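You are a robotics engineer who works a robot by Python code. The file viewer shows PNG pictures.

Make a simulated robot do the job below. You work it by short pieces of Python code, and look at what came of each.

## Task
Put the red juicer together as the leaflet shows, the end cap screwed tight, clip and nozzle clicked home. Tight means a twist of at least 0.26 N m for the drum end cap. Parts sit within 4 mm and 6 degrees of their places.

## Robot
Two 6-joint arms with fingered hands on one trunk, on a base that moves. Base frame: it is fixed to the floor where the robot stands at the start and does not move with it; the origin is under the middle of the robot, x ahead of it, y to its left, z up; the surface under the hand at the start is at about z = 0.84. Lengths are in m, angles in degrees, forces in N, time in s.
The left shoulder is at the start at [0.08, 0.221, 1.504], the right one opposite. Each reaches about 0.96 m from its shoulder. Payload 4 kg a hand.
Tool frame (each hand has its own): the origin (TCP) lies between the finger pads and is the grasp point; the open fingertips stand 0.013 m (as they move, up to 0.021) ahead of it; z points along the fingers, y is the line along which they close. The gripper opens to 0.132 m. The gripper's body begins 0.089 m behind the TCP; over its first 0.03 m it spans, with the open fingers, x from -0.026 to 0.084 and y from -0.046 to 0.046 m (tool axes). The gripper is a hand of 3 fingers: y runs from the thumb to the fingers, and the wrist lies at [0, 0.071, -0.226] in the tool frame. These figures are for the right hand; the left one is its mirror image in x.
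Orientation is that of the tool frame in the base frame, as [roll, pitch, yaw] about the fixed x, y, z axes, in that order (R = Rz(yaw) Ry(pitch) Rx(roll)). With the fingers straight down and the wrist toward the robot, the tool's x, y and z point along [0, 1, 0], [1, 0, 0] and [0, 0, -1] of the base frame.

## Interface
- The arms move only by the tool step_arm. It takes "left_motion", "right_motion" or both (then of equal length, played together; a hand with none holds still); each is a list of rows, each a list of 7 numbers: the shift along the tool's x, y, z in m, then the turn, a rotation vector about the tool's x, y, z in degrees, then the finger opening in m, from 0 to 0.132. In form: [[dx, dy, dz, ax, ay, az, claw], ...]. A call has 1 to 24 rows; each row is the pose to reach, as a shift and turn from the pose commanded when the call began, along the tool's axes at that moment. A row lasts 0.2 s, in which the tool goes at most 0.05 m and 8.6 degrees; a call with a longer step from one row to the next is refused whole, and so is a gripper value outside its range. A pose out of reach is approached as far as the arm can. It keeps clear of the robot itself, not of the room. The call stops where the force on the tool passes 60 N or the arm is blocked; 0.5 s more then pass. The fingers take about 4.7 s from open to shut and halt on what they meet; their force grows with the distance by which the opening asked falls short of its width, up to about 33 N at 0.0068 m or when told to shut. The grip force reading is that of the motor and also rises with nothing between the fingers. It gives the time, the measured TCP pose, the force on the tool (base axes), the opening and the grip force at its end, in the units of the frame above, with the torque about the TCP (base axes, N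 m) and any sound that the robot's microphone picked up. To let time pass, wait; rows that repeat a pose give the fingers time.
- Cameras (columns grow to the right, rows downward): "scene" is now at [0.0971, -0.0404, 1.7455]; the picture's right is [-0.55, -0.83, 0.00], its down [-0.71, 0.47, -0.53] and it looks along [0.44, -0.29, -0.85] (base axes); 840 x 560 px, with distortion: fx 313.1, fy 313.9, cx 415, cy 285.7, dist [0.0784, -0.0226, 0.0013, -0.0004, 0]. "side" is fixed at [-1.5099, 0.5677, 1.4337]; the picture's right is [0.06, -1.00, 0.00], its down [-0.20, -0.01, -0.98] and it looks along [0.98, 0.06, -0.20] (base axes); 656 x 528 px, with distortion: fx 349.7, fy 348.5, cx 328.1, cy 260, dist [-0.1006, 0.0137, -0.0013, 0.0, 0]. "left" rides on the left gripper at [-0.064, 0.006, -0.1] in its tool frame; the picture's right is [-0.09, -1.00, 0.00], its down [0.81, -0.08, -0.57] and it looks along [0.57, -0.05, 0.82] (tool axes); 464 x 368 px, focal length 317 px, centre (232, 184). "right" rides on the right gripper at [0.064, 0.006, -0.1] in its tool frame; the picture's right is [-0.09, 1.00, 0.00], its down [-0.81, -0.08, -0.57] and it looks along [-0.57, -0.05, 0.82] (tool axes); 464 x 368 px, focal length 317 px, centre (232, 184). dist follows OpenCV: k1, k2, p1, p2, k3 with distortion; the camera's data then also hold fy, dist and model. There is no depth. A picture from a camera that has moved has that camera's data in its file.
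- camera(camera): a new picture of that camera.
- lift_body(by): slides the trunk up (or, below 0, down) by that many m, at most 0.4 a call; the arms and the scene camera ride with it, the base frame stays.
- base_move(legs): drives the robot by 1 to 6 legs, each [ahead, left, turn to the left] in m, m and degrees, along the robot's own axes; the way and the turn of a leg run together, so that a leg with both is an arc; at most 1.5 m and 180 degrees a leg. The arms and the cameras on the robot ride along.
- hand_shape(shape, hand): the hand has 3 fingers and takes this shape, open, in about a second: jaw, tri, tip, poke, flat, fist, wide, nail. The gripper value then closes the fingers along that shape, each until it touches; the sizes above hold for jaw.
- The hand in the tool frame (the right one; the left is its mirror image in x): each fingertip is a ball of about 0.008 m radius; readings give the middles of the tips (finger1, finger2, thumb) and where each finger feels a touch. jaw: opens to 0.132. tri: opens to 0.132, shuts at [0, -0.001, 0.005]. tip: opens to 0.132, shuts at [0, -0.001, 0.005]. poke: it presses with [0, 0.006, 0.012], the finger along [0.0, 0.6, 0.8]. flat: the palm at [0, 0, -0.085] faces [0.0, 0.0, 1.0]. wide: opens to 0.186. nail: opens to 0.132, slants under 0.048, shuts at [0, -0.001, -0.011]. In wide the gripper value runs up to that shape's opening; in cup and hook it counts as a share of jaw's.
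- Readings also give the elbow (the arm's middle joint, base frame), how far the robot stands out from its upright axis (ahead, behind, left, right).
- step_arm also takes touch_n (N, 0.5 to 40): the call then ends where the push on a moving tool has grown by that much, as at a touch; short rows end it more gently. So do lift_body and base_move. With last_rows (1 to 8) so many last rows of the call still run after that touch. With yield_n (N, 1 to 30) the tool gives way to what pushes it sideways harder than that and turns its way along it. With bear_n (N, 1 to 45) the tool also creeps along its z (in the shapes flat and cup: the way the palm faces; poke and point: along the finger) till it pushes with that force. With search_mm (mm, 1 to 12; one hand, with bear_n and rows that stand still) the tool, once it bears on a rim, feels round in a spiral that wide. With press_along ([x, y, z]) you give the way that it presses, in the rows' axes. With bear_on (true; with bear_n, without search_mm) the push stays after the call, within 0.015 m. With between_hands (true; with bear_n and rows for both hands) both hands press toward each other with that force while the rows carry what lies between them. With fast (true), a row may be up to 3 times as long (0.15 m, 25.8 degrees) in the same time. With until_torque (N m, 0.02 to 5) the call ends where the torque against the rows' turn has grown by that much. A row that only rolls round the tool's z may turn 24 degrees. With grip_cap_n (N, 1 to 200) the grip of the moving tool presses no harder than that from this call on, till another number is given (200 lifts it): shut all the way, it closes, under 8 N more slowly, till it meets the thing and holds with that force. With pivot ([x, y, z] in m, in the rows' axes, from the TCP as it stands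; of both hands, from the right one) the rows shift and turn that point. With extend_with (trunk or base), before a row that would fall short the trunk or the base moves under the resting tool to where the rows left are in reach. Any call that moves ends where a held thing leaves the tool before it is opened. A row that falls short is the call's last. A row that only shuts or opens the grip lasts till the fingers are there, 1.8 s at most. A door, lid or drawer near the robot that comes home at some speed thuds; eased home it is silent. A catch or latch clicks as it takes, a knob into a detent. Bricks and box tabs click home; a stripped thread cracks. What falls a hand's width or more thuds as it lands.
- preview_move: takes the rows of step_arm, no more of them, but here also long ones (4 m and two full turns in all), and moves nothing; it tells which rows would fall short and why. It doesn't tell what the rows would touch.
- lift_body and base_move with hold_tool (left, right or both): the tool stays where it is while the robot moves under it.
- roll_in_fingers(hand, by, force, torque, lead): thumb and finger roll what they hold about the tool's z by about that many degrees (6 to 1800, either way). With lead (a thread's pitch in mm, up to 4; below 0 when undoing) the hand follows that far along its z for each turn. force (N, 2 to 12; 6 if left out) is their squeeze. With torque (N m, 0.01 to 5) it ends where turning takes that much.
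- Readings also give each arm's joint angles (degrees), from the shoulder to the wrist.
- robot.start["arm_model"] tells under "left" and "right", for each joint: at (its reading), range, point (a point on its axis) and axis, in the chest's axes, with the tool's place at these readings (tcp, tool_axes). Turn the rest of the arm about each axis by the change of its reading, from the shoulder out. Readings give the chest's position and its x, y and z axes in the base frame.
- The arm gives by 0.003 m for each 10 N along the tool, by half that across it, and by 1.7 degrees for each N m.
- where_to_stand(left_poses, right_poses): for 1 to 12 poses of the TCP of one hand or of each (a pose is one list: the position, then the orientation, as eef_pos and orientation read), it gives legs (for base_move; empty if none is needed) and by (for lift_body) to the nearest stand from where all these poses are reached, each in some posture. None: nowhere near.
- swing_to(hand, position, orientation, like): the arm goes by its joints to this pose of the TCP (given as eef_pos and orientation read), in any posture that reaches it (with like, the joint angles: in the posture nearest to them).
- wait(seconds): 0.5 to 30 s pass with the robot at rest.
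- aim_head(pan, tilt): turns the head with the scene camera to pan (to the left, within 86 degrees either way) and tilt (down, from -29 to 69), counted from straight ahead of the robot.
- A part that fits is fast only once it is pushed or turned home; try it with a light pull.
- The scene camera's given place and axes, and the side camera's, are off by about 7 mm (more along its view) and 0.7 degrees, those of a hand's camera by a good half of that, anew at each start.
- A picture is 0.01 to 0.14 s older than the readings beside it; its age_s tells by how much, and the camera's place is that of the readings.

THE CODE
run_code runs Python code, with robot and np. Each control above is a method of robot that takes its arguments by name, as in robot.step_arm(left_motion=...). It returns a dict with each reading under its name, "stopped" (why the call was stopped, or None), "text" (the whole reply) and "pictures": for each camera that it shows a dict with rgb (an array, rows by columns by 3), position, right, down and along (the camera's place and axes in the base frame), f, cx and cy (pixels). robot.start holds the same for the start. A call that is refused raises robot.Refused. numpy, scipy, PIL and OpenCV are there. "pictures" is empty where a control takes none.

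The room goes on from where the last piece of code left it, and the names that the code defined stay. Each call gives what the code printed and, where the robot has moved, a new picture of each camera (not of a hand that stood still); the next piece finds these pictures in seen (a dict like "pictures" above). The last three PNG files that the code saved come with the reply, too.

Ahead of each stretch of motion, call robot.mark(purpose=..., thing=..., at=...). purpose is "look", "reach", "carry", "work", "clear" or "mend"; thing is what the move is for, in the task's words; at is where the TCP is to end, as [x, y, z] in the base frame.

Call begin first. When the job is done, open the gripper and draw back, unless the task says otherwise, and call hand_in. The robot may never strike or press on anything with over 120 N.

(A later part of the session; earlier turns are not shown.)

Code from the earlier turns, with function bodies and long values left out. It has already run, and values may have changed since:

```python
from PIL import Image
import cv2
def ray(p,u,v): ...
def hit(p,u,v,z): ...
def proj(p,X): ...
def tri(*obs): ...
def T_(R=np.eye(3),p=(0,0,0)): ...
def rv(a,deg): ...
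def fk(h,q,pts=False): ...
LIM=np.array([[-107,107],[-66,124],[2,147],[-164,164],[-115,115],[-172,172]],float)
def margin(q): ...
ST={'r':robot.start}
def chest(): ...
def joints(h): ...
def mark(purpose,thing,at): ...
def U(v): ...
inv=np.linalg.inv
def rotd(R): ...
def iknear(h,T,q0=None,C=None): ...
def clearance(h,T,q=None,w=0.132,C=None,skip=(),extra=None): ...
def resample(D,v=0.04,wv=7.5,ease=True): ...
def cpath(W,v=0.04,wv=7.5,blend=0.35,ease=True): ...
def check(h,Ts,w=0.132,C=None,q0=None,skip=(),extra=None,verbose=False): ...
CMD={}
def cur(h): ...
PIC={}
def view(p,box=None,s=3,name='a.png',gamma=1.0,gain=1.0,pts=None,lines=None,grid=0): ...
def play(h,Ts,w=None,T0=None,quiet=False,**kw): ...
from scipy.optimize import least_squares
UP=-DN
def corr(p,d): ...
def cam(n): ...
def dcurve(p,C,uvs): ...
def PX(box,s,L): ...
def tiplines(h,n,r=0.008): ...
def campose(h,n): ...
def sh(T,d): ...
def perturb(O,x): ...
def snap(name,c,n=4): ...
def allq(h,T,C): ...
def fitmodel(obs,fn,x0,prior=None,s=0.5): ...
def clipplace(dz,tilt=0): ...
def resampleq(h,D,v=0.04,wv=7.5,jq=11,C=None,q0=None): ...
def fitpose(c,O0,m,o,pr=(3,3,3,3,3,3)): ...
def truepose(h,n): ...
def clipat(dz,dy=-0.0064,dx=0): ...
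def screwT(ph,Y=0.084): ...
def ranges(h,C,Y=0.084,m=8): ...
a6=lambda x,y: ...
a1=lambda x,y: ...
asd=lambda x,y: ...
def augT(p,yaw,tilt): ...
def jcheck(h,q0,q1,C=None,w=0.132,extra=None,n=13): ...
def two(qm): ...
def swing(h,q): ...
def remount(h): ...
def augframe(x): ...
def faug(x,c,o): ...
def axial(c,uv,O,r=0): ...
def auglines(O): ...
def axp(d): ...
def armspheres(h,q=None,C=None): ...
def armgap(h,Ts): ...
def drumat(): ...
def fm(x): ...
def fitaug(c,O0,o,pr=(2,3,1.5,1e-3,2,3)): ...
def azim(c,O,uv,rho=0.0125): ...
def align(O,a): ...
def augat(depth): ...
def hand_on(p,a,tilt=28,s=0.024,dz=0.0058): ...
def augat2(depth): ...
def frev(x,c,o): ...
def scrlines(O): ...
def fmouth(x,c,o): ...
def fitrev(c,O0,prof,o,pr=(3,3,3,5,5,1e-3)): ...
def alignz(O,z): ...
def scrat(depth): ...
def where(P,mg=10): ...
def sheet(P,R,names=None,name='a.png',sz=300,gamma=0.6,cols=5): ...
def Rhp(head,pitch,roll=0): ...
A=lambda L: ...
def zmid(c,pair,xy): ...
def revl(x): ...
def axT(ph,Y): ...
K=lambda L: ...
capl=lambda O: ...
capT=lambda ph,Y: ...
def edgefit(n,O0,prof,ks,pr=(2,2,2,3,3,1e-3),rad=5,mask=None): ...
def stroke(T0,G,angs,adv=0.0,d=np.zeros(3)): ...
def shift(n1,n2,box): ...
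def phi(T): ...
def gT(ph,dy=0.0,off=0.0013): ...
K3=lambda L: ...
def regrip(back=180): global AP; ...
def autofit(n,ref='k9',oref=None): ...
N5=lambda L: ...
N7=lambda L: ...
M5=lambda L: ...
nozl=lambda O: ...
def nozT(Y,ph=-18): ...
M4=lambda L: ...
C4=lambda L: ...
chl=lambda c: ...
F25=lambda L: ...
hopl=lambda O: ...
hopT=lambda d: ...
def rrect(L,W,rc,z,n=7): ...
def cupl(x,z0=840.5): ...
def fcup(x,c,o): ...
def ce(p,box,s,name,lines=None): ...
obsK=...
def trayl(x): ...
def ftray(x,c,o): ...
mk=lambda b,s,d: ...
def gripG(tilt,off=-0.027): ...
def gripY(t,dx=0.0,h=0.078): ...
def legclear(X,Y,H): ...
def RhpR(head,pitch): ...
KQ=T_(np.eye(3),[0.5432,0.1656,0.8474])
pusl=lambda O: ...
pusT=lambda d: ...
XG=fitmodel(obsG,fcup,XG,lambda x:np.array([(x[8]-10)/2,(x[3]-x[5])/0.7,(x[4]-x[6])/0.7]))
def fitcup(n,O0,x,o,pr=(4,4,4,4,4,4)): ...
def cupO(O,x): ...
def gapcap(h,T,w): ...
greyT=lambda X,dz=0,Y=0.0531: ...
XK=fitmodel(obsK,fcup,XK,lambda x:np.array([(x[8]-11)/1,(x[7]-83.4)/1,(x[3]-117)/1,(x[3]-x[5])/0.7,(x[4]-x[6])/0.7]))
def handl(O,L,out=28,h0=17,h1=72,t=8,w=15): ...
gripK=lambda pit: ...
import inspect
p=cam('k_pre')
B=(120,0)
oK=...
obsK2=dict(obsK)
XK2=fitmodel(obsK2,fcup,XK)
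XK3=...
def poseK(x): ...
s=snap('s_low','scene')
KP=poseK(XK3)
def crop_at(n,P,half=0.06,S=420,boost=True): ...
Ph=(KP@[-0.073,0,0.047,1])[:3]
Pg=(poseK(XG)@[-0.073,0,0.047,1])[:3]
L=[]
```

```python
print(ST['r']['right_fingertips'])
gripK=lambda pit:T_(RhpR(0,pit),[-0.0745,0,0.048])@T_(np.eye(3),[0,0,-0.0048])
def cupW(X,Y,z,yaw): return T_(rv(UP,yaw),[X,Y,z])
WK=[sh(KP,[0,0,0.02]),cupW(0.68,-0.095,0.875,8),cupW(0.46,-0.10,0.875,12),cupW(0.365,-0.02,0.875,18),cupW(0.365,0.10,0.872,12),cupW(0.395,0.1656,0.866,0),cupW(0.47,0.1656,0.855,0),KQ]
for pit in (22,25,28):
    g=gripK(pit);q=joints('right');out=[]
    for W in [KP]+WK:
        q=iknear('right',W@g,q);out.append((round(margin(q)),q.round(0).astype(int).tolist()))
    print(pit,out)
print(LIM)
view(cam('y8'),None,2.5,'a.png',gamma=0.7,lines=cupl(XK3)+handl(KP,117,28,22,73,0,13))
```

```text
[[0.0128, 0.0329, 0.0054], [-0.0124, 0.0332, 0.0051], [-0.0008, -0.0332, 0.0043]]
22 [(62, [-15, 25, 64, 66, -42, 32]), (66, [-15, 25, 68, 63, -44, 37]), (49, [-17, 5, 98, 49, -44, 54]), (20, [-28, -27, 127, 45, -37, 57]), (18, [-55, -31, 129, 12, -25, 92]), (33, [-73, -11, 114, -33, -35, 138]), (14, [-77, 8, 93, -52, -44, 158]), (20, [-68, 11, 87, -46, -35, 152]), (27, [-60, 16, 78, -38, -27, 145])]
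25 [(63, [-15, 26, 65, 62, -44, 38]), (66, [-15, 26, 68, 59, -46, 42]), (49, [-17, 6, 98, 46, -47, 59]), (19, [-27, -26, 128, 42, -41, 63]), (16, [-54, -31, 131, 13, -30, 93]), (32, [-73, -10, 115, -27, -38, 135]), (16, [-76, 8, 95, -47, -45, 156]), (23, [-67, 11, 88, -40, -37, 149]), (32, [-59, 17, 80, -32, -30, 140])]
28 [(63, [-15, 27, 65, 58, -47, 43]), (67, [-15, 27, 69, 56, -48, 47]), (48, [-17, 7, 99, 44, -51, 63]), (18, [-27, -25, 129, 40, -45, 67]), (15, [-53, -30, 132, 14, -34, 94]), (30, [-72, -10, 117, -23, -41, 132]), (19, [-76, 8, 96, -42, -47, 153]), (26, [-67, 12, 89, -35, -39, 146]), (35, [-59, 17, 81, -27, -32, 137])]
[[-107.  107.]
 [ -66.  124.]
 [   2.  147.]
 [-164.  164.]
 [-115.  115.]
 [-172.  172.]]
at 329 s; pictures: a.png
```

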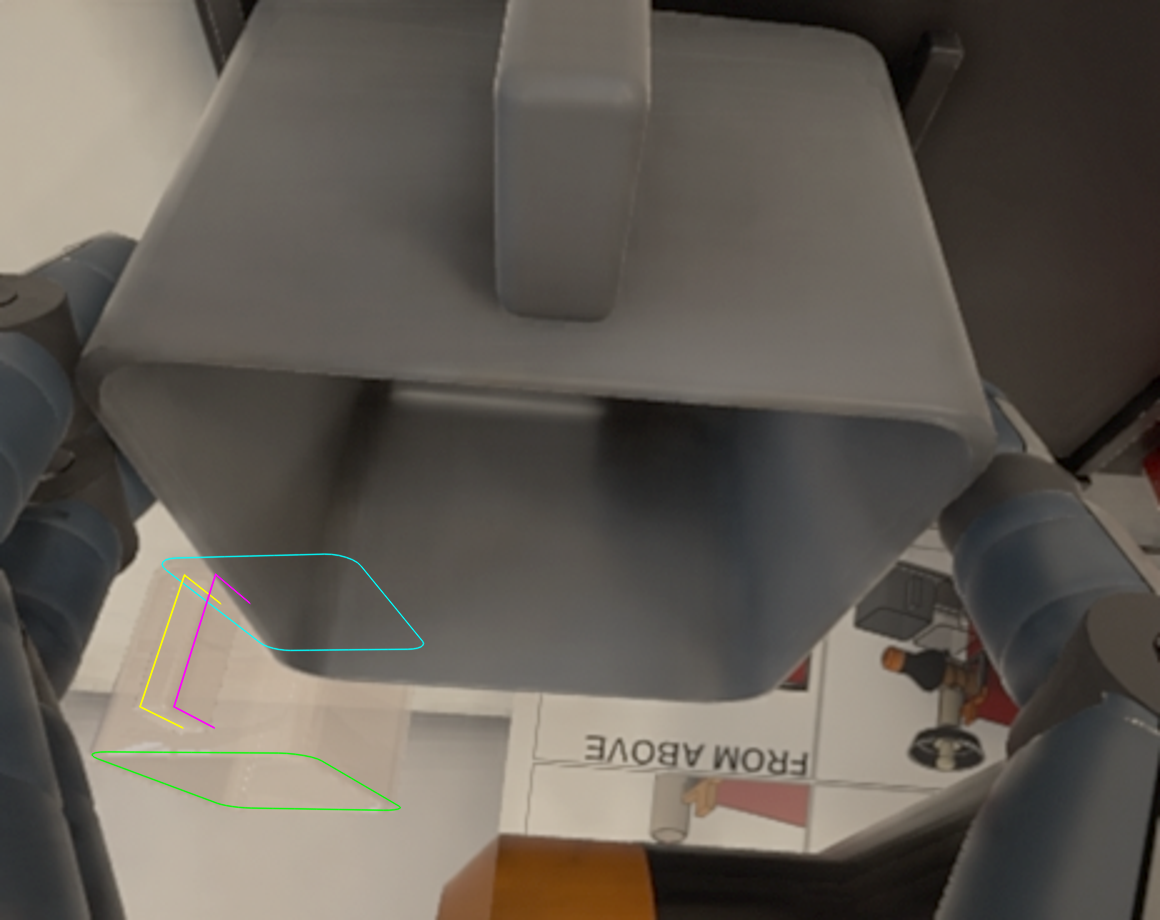

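```python
gK=T_(RhpR(0,24),[-0.0745,0,0.048])@T_(np.eye(3),[0,0,-0.0048]);G=KP@gK
CMD['right']=campose('right','k_pre')
Ts=resample([cur('right'),G],0.016,4,True)
mark('reach','clear cup',G[:3,3]);r=play('right',Ts,np.linspace(0.047,0.03,len(Ts)))
p=snap('k_in','right');T=campose('right','k_in');print((inv(KP)@T)[:3,3],gK[:3,3],r['right_fingertips'])
print(np.array(r['right_fingertips'])@(inv(KP)@T)[:3,:3].T+(inv(KP)@T)[:3,3])
view(cam('k_in'),None,2.5,'a.png',gamma=0.8,lines=cupl(XK3)+handl(KP,117,27,22,73,0,13)+tiplines('right','k_in'))
```

```text
right t 330.5 stopped: None | p [ 0.7146 -0.0757  0.89  ] z [ 0.893  0.194 -0.407] y [ 0.211 -0.978 -0.003] | F [0.2 0.1 0.6] M [-0.   -0.03  0.01] w 0.0292 g 0.1 q [-15.   24.5  66.4  62.3 -43.7  37.5]
   > right joints allow a turn about the tool's z of: [70.0, -270.0]
   err [-2.3 -0.3 -0.5] [ 0.16  0.03 -0.18]
[-0.0802  0.0005  0.0499] [-0.0789  0.      0.05  ] [[0.0116, 0.0228, 0.0046], [-0.0123, 0.022, 0.0052], [0.0004, -0.0231, 0.004]]
[[-0.0713 -0.0223  0.0586]
 [-0.0805 -0.0214  0.0365]
 [-0.0763  0.0236  0.0487]]
at 330 s; pictures: scene, right, side, a.png
```

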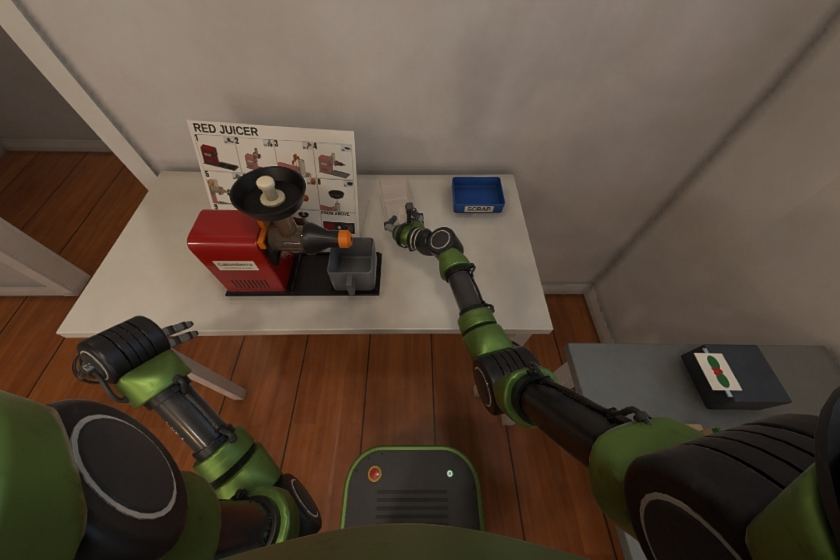

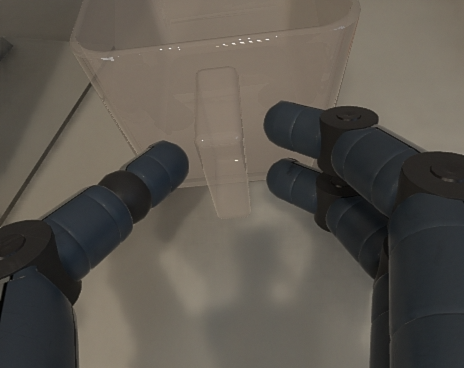

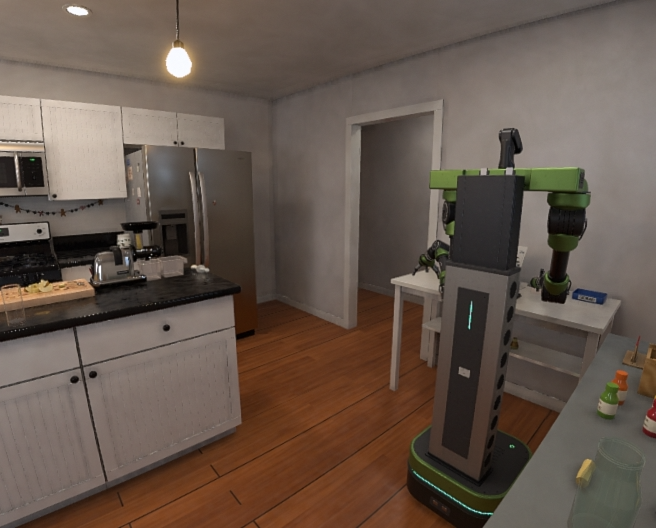

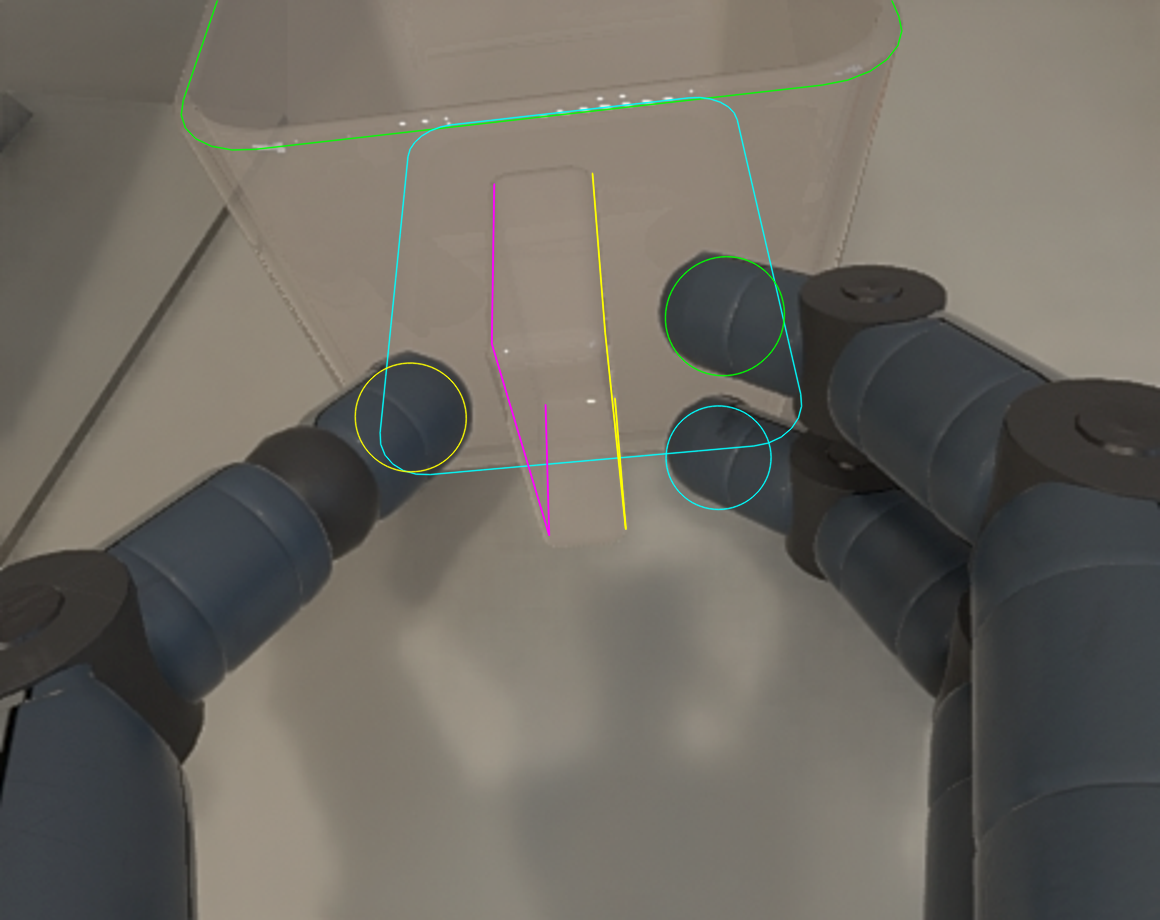

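```python
CMD['right']=campose('right','k_in')
Gc=KP@sh(gK,[0.0002,0.0006,0])
mark('reach','clear cup',Gc[:3,3]);r=play('right',[Gc,Gc,Gc],[0.024,0.0,0.0],grip_cap_n=200)
p=snap('k_g','right');T=campose('right','k_g');print((inv(KP)@T)[:3,3],r['right_fingertips'])
view(cam('k_g'),None,2.5,'a.png',gamma=0.8,lines=cupl(XK3)+handl(KP,117,27,22,73,0,13))
```

```text
right t 331.5 stopped: None | p [ 0.7154 -0.0754  0.8895] z [ 0.89   0.201 -0.408] y [ 0.22  -0.976 -0.001] | F [ 0.2  0.1 -0.7] M [-0.09  0.05 -0.01] w 0.0221 g 32.7 q [-14.9  24.9  66.   62.5 -44.2  37. ]
   > left_mean force: [-0.08, -0.01, 0.39]
   > right_mean force: [-0.41, -0.55, -0.26]
   > right_touch: [[0.0111, 0.0085, 0.0016], [-0.0114, 0.0094, 0.0021], [-0.0002, -0.0055, -0.0002]]
   > right joints allow a turn about the tool's z of: [70.0, -270.0]
   err [-1.5 -0.5 -1. ] [0.06 0.12 0.33]
[-0.0797  0.0004  0.049 ] [[0.0115, 0.0148, 0.0022], [-0.0114, 0.014, 0.0026], [0.0003, -0.0109, 0.0001]]
at 332 s; pictures: scene, right, side, a.png
```

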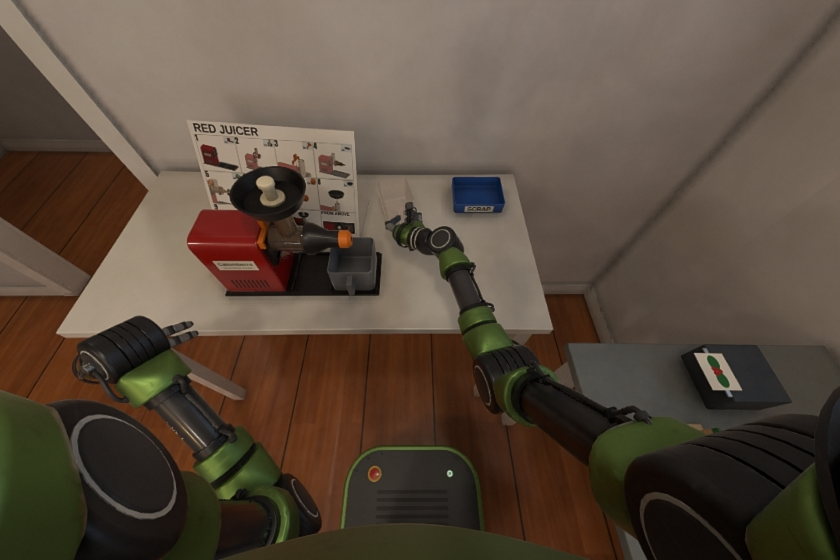

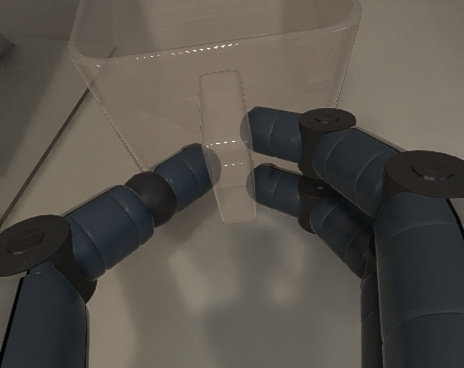

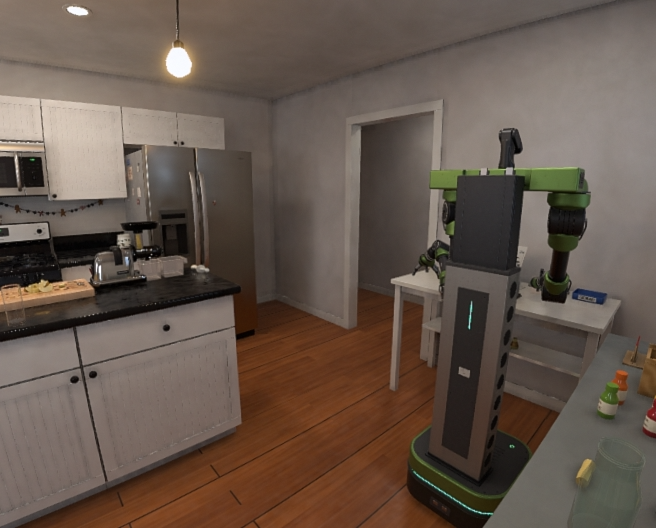

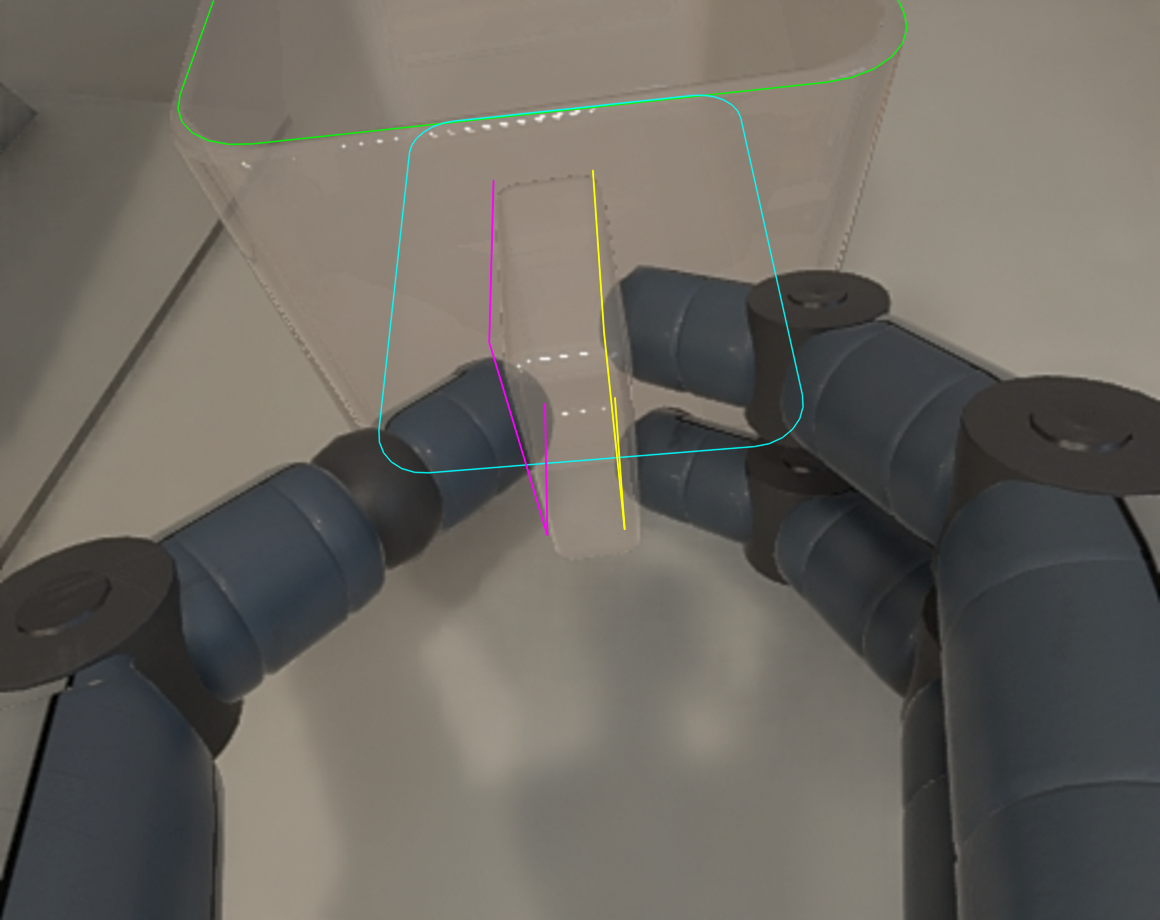

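```python
T0=cur('right');T1=sh(T0,[-0.004,-0.001,0.016]);T2=sh(T0,[-0.02,-0.005,0.028])
mark('carry','clear cup',(KQ@gK)[:3,3]);r=play('right',[sh(T0,[0,0,0.005]),T1,T2],0.0)
p=snap('k_l','right');T=campose('right','k_l');print(r['right_fingertips'])
OK0=T@inv(campose('right','k_g'))@KP
ce(cam('k_l'),(55,0,375,240),4,'a.png');ce(cam('k_g'),(55,0,375,240),4,'b.png');ce(cam('k_in'),(55,0,375,240),4,'c.png')
```

```text
right t 332.7 stopped: None | p [ 0.6956 -0.0795  0.9177] z [ 0.89   0.201 -0.41 ] y [ 0.219 -0.976 -0.002] | F [-0.4  0.3 -1.1] M [-0.03  0.07 -0.01] w 0.0217 g 33.1 q [-14.9  21.   76.6  56.9 -47.6  45.3]
   > right_touch: [[0.0108, 0.0081, 0.0025], [-0.0118, 0.0095, 0.0017], [-0.0001, -0.0047, -0.0006]]
   > right joints allow a turn about the tool's z of: [60.0, -270.0]
   err [-1.4  0.3 -0.8] [0.08 0.22 0.32]
[[0.0116, 0.0142, 0.0029], [-0.0114, 0.014, 0.0026], [0.0003, -0.0109, 0.0001]]
at 333 s; pictures: scene, right, side, a.png, b.png, c.png
```

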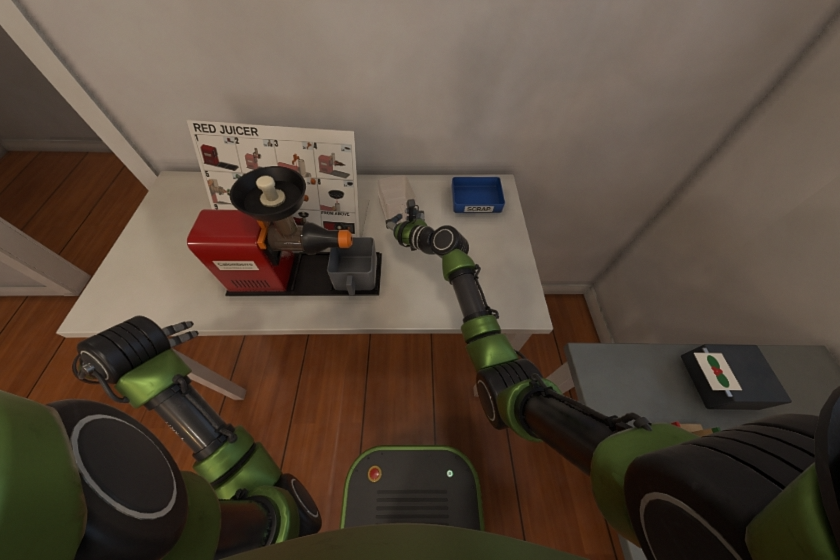

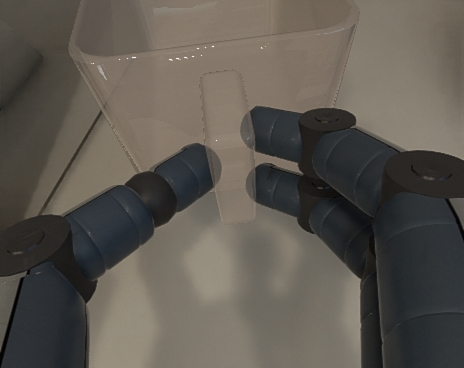

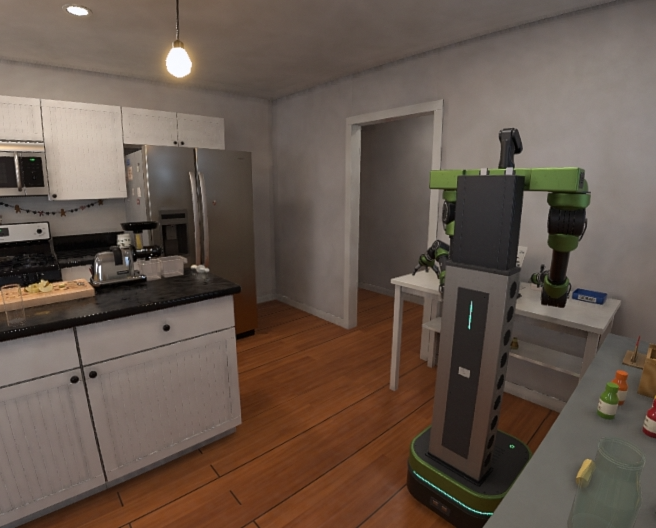

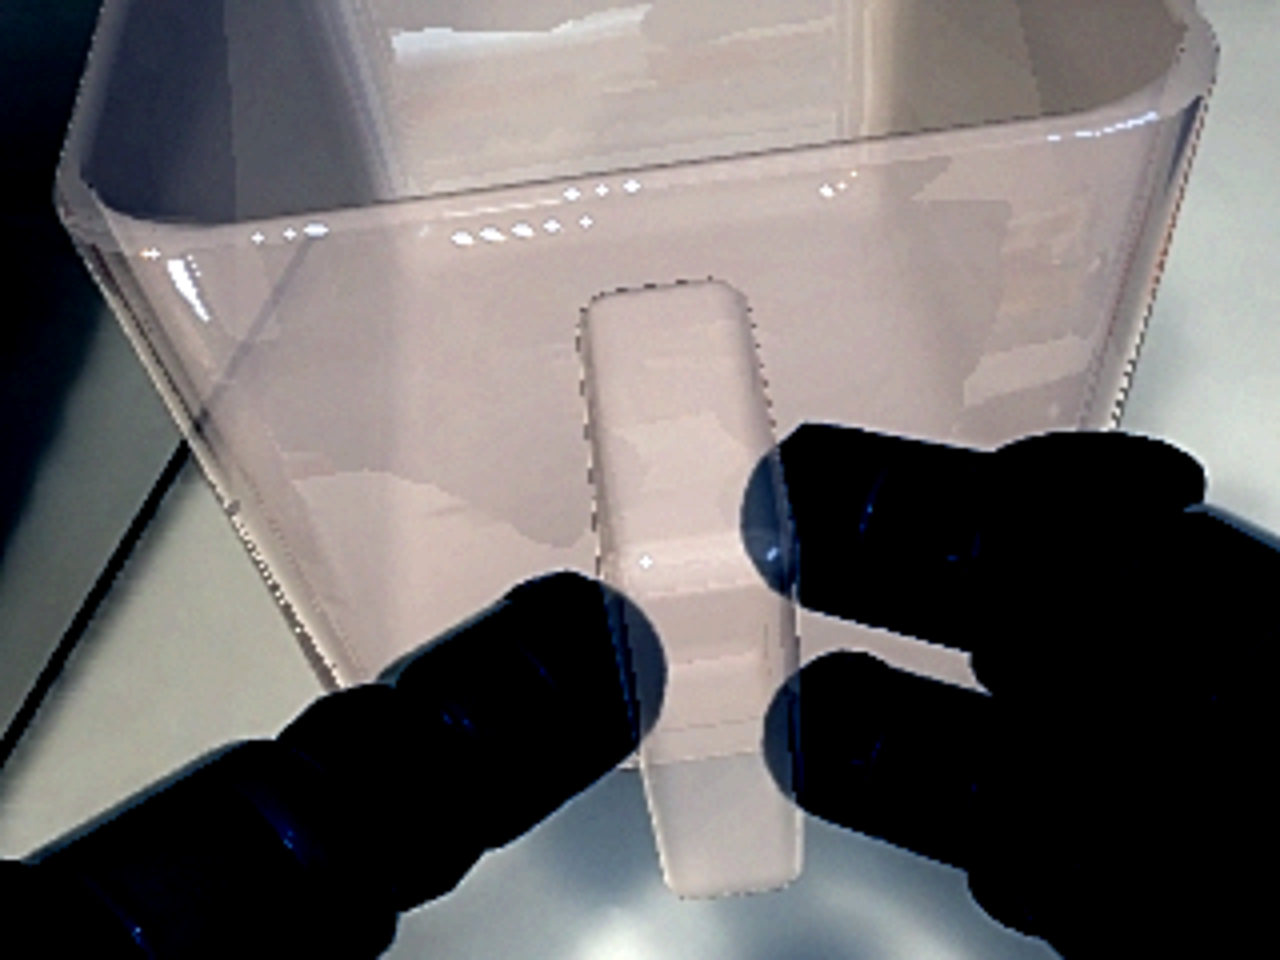

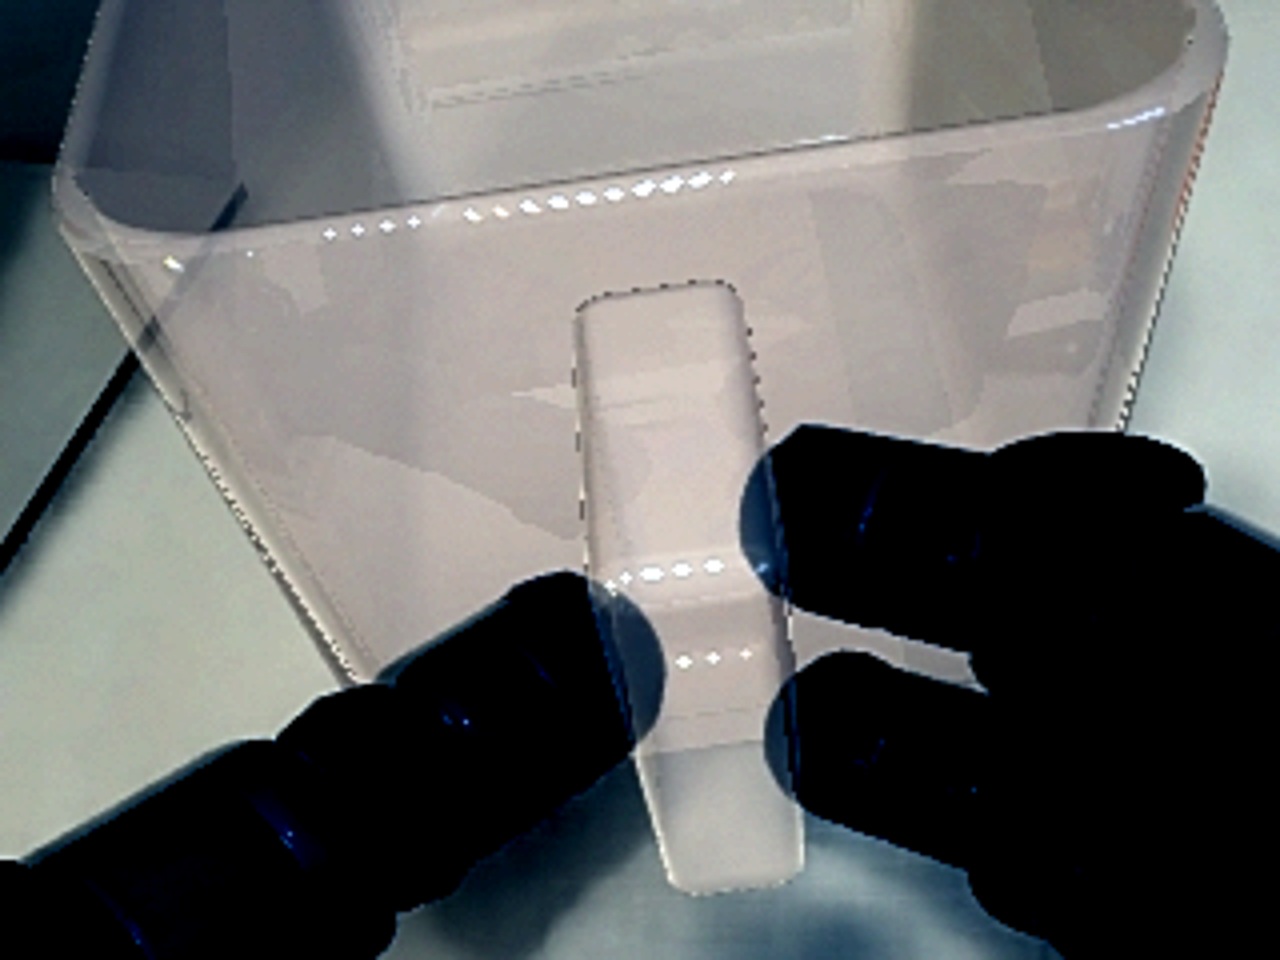

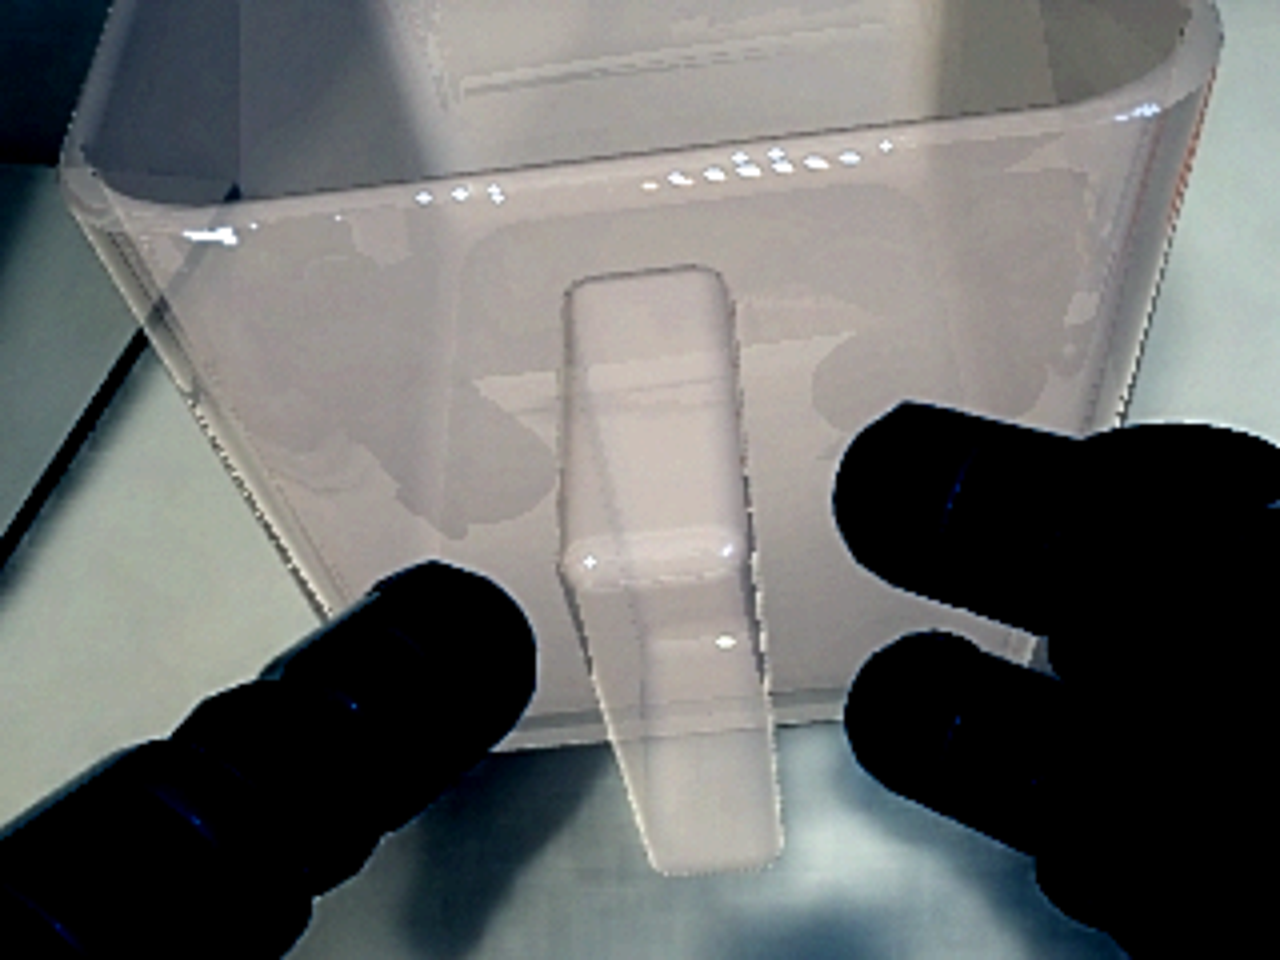

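```python
B4=lambda L:PX((55,0),4,L);B6=lambda L:PX((120,0),6,L)
OB={'k_in':dict(inn=B4([(110,25),(84,125),(80,160),(110,192),(190,207),(300,196),(500,171),(700,147),(900,123),(1050,104),(1130,85),(1178,52),(1187,20)]),
 out=B4([(100,15),(75,105),(60,170),(1224,35),(1215,5)]),sl=B4([(100,258),(195,402),(325,612)]),sr=B4([(1205,120),(1160,275),(1122,415)]),
 bot=B4([(510,751),(600,742),(700,735),(830,722)]),hp=B4([(645,269),(718,870)]),hl=B4([(563,320),(560,550),(648,850)]),hr=B4([(734,305),(752,530),(785,840)])),
 'k_pre':dict(inn=B6([(128,20),(112,130),(150,188),(230,202),(400,183),(700,146),(960,119),(1070,90),(1122,40)]),out=B6([(103,40),(93,140),(1158,35)]),sl=B6([(135,275),(200,425),(320,735)]),sr=B6([(1145,130),(1112,350),(1075,600)]),
 bot=oK[1],hp=B6([(635,260),(695,868)]),hl=B6([(558,310),(568,500),(624,840)]),hr=B6([(714,295),(735,490),(761,835)])),
 'k_l':dict(inn=B4([(115,20),(85,140),(78,180),(110,212),(180,225),(300,214),(500,186),(700,161),(900,134),(1040,115),(1120,96),(1172,65),(1183,35)]),
 out=B4([(98,15),(72,110),(55,190),(1221,50),(1205,10)]),sl=B4([(100,285),(190,435),(330,682)]),sr=B4([(1200,135),(1160,280),(1120,420)]),
 bot=B4([(660,764),(750,752),(630,769)]),hp=B4([(660,283),(735,895)]),hl=B4([(579,335),(596,560),(660,870)]),hr=B4([(755,320),(793,540),(803,862)]))}
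def resK(c,O,s,o):
    W,H,rc,t,out,h0,h1,hw=s;L=117.;tf=lambda P:(np.array(P)*1e-3)@O[:3,:3].T+O[:3,3];R=[]
    R+=[dcurve(c,tf(rrect(L-2*t,W-2*t,rc-t*.5,H)),o['inn']),dcurve(c,tf(rrect(L,W,rc,H-0.5)),o['out']),dcurve(c,tf(rrect(L,W,rc,0.5)),o['bot'])]
    for k,sg in (('sl',1),('sr',-1)):
        a=tf([[-L/2+rc,sg*(W/2-rc),0]])[0];e=[]
        for uv in o[k]:
            oo,d=ray(c,*uv);n=U(np.cross(d,O[:3,2]));e.append((abs((a-oo)@n)-rc*1e-3)*317/np.linalg.norm(a+O[:3,2]*.04-oo))
        R.append(e)
    R.append((proj(c,tf([[-L/2,0,h1],[-L/2-out,0,h0]]))-o['hp']).ravel())
    for k,sg in (('hl',1),('hr',-1)):
        P=np.array([[-L/2,sg*hw/2,h1],[-L/2-out,sg*hw/2,h1],[-L/2-out,sg*hw/2,h0]]);P=np.vstack([np.linspace(P[0],P[1],8)[:-1],np.linspace(P[1],P[2],8)])
        R.append(dcurve(c,tf(P),o[k]))
    return np.concatenate(R)
def f(x):
    O=poseK(x[:3]);s=x[3:11];R=[x[11:]/np.tile([.5,.5,.5,.08,.08,.08],2)]
    for i,n in enumerate(('k_in','k_pre')): R.append(resK(corr(cam(n),x[11+6*i:17+6*i]),O,s,OB[n])/.5)
    return np.concatenate(R)
r_=least_squares(f,np.r_[XK3[:3],93,82,11.8,2.5,27,21,74,13.5,np.zeros(12)],loss='soft_l1',f_scale=2);print(r_.x.round(2),np.abs(r_.fun[12:]).max()*.5)
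SK=r_.x[3:11]
def fitK(n,O0,o):
    c=cam(n);g=lambda d:np.r_[d/6,resK(c,perturb(O0,d),SK,o)/.5]
    s=least_squares(g,np.zeros(6),loss='soft_l1',f_scale=2);print(s.x.round(2),'sd',np.sqrt(np.diag(np.linalg.pinv(s.jac.T@s.jac))).round(2),'max',(np.abs(s.fun[6:]).max()*.5).round(1));return perturb(O0,s.x)
OK1=fitK('k_l',OK0,OB['k_l']);gKh=inv(OK1)@campose('right','k_l');print(OK1.round(4),rotd(OK1[:3,:3]));print(gKh.round(4))
```

```text
[793.87 -58.03  12.74  93.74  82.63  13.32   1.91  30.14  23.32  73.74  13.55  -0.09   0.05   0.94  -0.15   0.05   0.08   0.12   0.11  -0.53   0.03
  -0.03  -0.08] 1.509028646831487
[-3.4   5.05 -1.94  1.28  1.7   4.2 ] sd [0.18 0.18 0.16 0.1  0.13 0.1 ] max 1.7
[[ 0.9581 -0.2841  0.037   0.7694]
 [ 0.2848  0.9585 -0.0149 -0.0589]
 [-0.0313  0.0248  0.9992  0.8663]
 [ 0.      0.      0.      1.    ]] [ 1.1532  1.9838 16.533 ]
[[ 0.3802 -0.068   0.9224 -0.0778]
 [-0.0073 -0.9975 -0.0705  0.0021]
 [ 0.9249  0.02   -0.3798  0.0487]
 [ 0.      0.      0.      1.    ]]
at 333 s; pictures: none, as the robot has not moved
```

```python
CMD['right']=campose('right','k_l')
WK=[OK1,cupW(0.66,-0.098,0.874,10),cupW(0.45,-0.102,0.875,12),cupW(0.352,-0.015,0.875,18),cupW(0.350,0.11,0.872,14),cupW(0.375,0.1656,0.867,2),cupW(0.425,0.1656,0.862,0)]
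sp=np.array([[sx*0.0455,sy*0.034,z,1] for sx in (-1,-.5,0,.5,1) for sy in (-1,-.33,.33,1) for z in (0.011,0.04,0.071) if abs(sx)==1 or abs(sy)==1])
exK=np.c_[(sp@inv(gKh).T)[:,:3],np.full(len(sp),0.013)]
D=cpath([W@gKh for W in WK],0.006,1.5,0.45,False);Ts=resampleq('right',D,0.034,6,8)
q=check('right',Ts,0.015,skip=('clear','table'),extra=exK,verbose=True);print(armgap('right',Ts))
print(allq('right',KQ@gKh,chest()),clearance('right',KQ@gKh,None,0.04,skip=('clear',)))
```

```text
0 [ 0.6759 -0.085   0.9183] [-15.  18.  81.  55. -47.  47.] (0.048, 'grey', 8)
1 [ 0.6448 -0.0932  0.9198] [-16.  13.  88.  52. -46.  51.] (0.0506, 'grey', 5)
2 [ 0.6127 -0.1007  0.9211] [-17.   7.  95.  48. -45.  55.] (0.0474, 'plate', 28)
3 [ 0.5801 -0.1058  0.922 ] [-19.   2. 101.  45. -44.  58.] (0.0455, 'plate', 34)
4 [ 0.5473 -0.1092  0.9226] [-20.  -3. 107.  43. -43.  60.] (0.0435, 'plate', 40)
5 [ 0.5144 -0.1113  0.923 ] [-22.  -8. 112.  42. -42.  62.] (0.0414, 'plate', 58)
6 [ 0.4814 -0.1126  0.9232] [-24. -12. 116.  40. -40.  63.] (0.0392, 'plate', 58)
7 [ 0.4485 -0.1132  0.9233] [-26. -17. 120.  38. -38.  65.] (0.0392, 'plate', 58)
8 [ 0.4155 -0.1112  0.9235] [-29. -22. 123.  36. -36.  67.] (0.037, 'plate', 58)
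9 [ 0.3831 -0.1056  0.9236] [-34. -26. 126.  31. -33.  72.] (0.0317, 'grey', 58)
10 [ 0.3521 -0.0943  0.9237] [-41. -29. 128.  23. -29.  80.] (0.0187, 'table2', 61)
11 [ 0.3255 -0.0767  0.9237] [-48. -30. 129.  11. -27.  93.] (-0.0018, 'table2', 61)
12 [ 0.3036 -0.0557  0.9236] [-56. -30. 129.  -3. -26. 107.] (-0.0137, 'table2', 61)
13 [ 0.2867 -0.0287  0.9233] [-64. -28. 127. -17. -28. 122.] (-0.0116, 'table2', 61)
14 [0.2776 0.0029 0.9227] [-70. -23. 125. -27. -32. 131.] (0.0075, 'table2', 61)
15 [0.2754 0.0358 0.922 ] [-73. -18. 121. -32. -35. 137.] (0.0369, 'ghandle', 49)
16 [0.2757 0.0687 0.9211] [-76. -13. 116. -37. -38. 142.] (0.0359, 'ghandle', 49)
17 [0.2789 0.1015 0.9198] [-78.  -6. 110. -42. -41. 147.] (0.0415, 'ghandle', 50)
18 [0.2866 0.1324 0.918 ] [-79.   0. 102. -48. -45. 153.] (0.0511, 'ghandle', 49)
19 [0.3005 0.1574 0.9157] [-79.   7.  95. -53. -47. 159.] (0.0405, 'plate', 49)
20 [0.3308 0.1669 0.9123] [-76.  10.  89. -53. -46. 160.] (0.0155, 'plate', 49)
21 [0.3472 0.1677 0.9107] [-74.  11.  88. -53. -44. 160.] (0.0072, 'plate', 49)
rows 22 margin (12.1, 20) clear (-0.0137, 'table2', 61, 12) max joint step 14.5 end [-74.  11.  88. -53. -44. 160.]
[0.291, 0.291, 0.291, 0.291, 0.29, 0.288, 0.286, 0.281, 0.271, 0.248, 0.22, 0.193, 0.166, 0.136, 0.106, 0.081, 0.054, 0.021, -0.007, -0.029, -0.024, -0.013]
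[[-61, 19, 75, -46, -31, 152], [-61, 19, 75, 134, 31, -28]] (0.0202, 'motor', 2)
at 333 s; pictures: none, as the robot has not moved
```

```python
C=chest()
def jp(h,q): return fk(h,q,True)[1]@C[:3,:3].T+C[:3,3]
print('left',jp('left',joints('left')).round(3))
q=joints('right');c2,r2=armspheres('left')
for i,T in enumerate(Ts):
    q=iknear('right',T,q)
    if i in (0,9,12,15,19,21):
        c,rr=armspheres('right',q);M=np.linalg.norm(c[:,None]-c2,axis=2)-rr[:,None]-r2;a,b=np.unravel_index(M.argmin(),M.shape)
        print(i,jp('right',q).round(3).tolist(),M.min().round(3),c[a].round(3),rr[a],c2[b].round(3),r2[b])
s=snap('s_k1','scene');view(s,(420,280,840,560),3,'a.png',gamma=0.75)
sd=snap('sd_k1','side');view(sd,(400,150,656,528),2.6,'b.png',gamma=0.8)
```

```text
left [[ 0.01   0.117  1.443]
 [ 0.011  0.117  1.34 ]
 [-0.007  0.099  0.964]
 [ 0.074  0.176  0.995]
 [ 0.213  0.307  1.129]
 [ 0.218  0.361  1.085]]
0 [[0.009, -0.325, 1.444], [0.009, -0.325, 1.34], [0.156, -0.286, 0.995], [0.266, -0.256, 0.974], [0.488, -0.196, 1.01], [0.527, -0.142, 0.988]] 0.291 [ 0.082 -0.305  1.168] 0.065 [0.002 0.108 1.152] 0.065
9 [[0.009, -0.325, 1.444], [0.009, -0.325, 1.34], [-0.098, -0.397, 0.986], [-0.003, -0.333, 0.968], [0.187, -0.206, 1.01], [0.23, -0.154, 0.989]] 0.248 [ 0.243 -0.141  0.983] 0.04 [-0.007  0.099  0.964] 0.06
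12 [[0.009, -0.325, 1.444], [0.009, -0.325, 1.34], [-0.077, -0.454, 0.996], [-0.014, -0.359, 0.975], [0.115, -0.169, 1.01], [0.154, -0.114, 0.989]] 0.166 [ 0.167 -0.101  0.983] 0.04 [-0.007  0.099  0.964] 0.06
15 [[0.009, -0.325, 1.444], [0.009, -0.325, 1.34], [-0.014, -0.403, 0.972], [0.019, -0.293, 0.958], [0.086, -0.076, 1.008], [0.126, -0.022, 0.987]] 0.081 [ 0.139 -0.008  0.981] 0.04 [0.025 0.129 0.987] 0.05785714285714286
19 [[0.009, -0.325, 1.444], [0.009, -0.325, 1.34], [0.025, -0.246, 0.972], [0.048, -0.134, 0.956], [0.092, 0.09, 1.002], [0.142, 0.134, 0.98]] -0.029 [0.091 0.09  1.002] 0.05 [0.025 0.129 0.987] 0.05785714285714286
21 [[0.009, -0.325, 1.444], [0.009, -0.325, 1.34], [0.04, -0.218, 0.98], [0.072, -0.109, 0.96], [0.135, 0.112, 0.997], [0.188, 0.153, 0.976]] -0.013 [0.135 0.112 0.997] 0.05 [0.056 0.159 1.011] 0.05571428571428571
at 333 s; pictures: a.png, b.png
```

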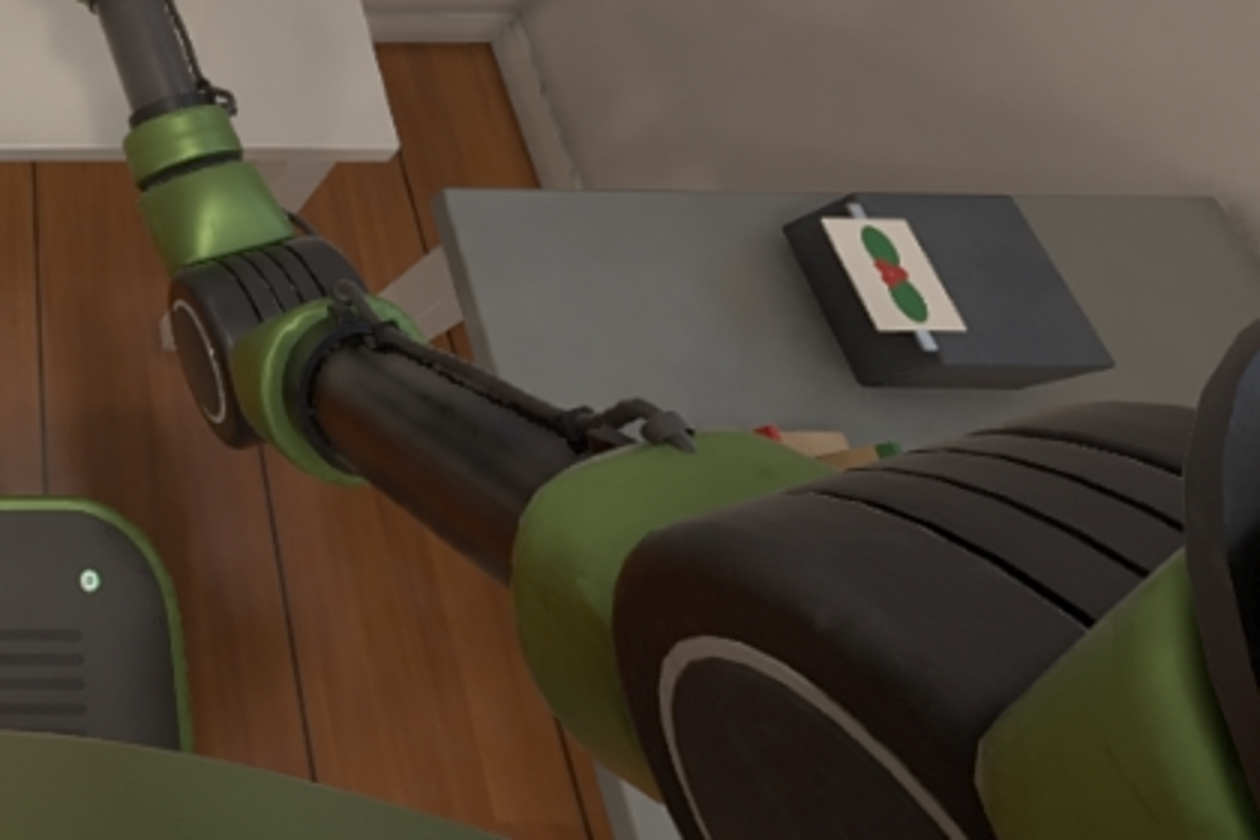

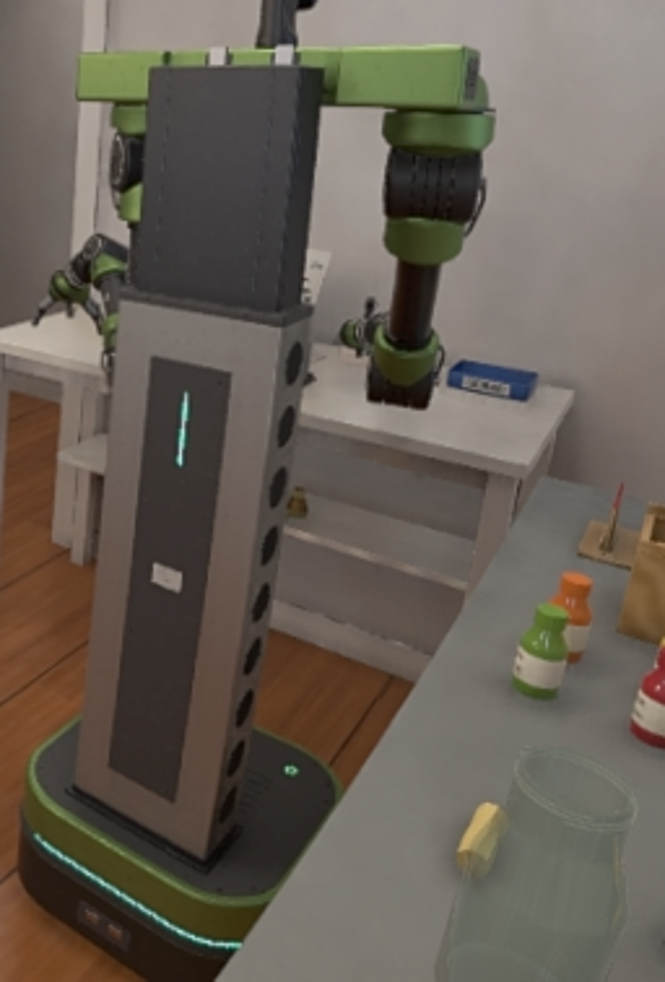

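```python
sd=cam('sd_k1');s=cam('s_k1')
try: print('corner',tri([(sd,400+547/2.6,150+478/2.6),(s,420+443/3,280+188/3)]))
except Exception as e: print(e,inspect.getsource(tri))
for z in (0.78,0.84):
    print(z,[hit(sd,400+u/2.6,150+v/2.6,z).round(2).tolist() for u,v in ((547,478),(537,690),(570,655),(610,550),(640,635))])
qL0=joints('left');qL1=qL0+np.array([20,24,-16,0,0,0])
TL=[C@fk('left',qL0+(qL1-qL0)*u) for u in (0.5-0.5*np.cos(np.linspace(0,np.pi,13)))[1:]]
print(TL[-1][:3,3],jp('left',qL1).round(3));check('left',TL,0.13)
c2,r2=armspheres('left',qL1);q=joints('right');g=[]
for T in Ts:
    q=iknear('right',T,q);c,rr=armspheres('right',q);g.append(float((np.linalg.norm(c[:,None]-c2,axis=2)-rr[:,None]-r2).min().round(3)))
print(g); print(c2.max(0),c2.min(0))
print([hit(s,u,v,0).round(2).tolist() for u,v in ((87,287),(75,297),(0,297))])
```

```text
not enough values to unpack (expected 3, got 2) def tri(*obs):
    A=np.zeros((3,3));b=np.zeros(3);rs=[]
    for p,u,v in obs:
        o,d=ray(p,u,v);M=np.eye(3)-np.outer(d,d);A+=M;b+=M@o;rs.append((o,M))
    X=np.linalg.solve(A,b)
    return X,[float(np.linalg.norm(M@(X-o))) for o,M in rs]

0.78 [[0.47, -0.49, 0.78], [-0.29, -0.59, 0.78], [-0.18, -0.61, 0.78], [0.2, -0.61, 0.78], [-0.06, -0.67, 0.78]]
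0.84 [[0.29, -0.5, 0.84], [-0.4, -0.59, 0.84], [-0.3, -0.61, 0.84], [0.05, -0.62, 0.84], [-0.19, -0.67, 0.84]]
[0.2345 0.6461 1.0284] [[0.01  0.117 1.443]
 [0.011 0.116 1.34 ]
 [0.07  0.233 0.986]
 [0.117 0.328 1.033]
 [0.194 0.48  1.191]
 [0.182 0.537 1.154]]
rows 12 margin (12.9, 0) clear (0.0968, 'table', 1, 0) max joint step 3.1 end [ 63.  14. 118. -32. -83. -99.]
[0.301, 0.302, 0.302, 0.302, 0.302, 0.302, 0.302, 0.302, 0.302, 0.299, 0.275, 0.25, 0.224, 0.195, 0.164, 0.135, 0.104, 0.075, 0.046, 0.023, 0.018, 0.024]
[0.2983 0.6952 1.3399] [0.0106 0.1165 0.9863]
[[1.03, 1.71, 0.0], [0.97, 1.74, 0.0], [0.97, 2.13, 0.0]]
at 333 s; pictures: none, as the robot has not moved
```

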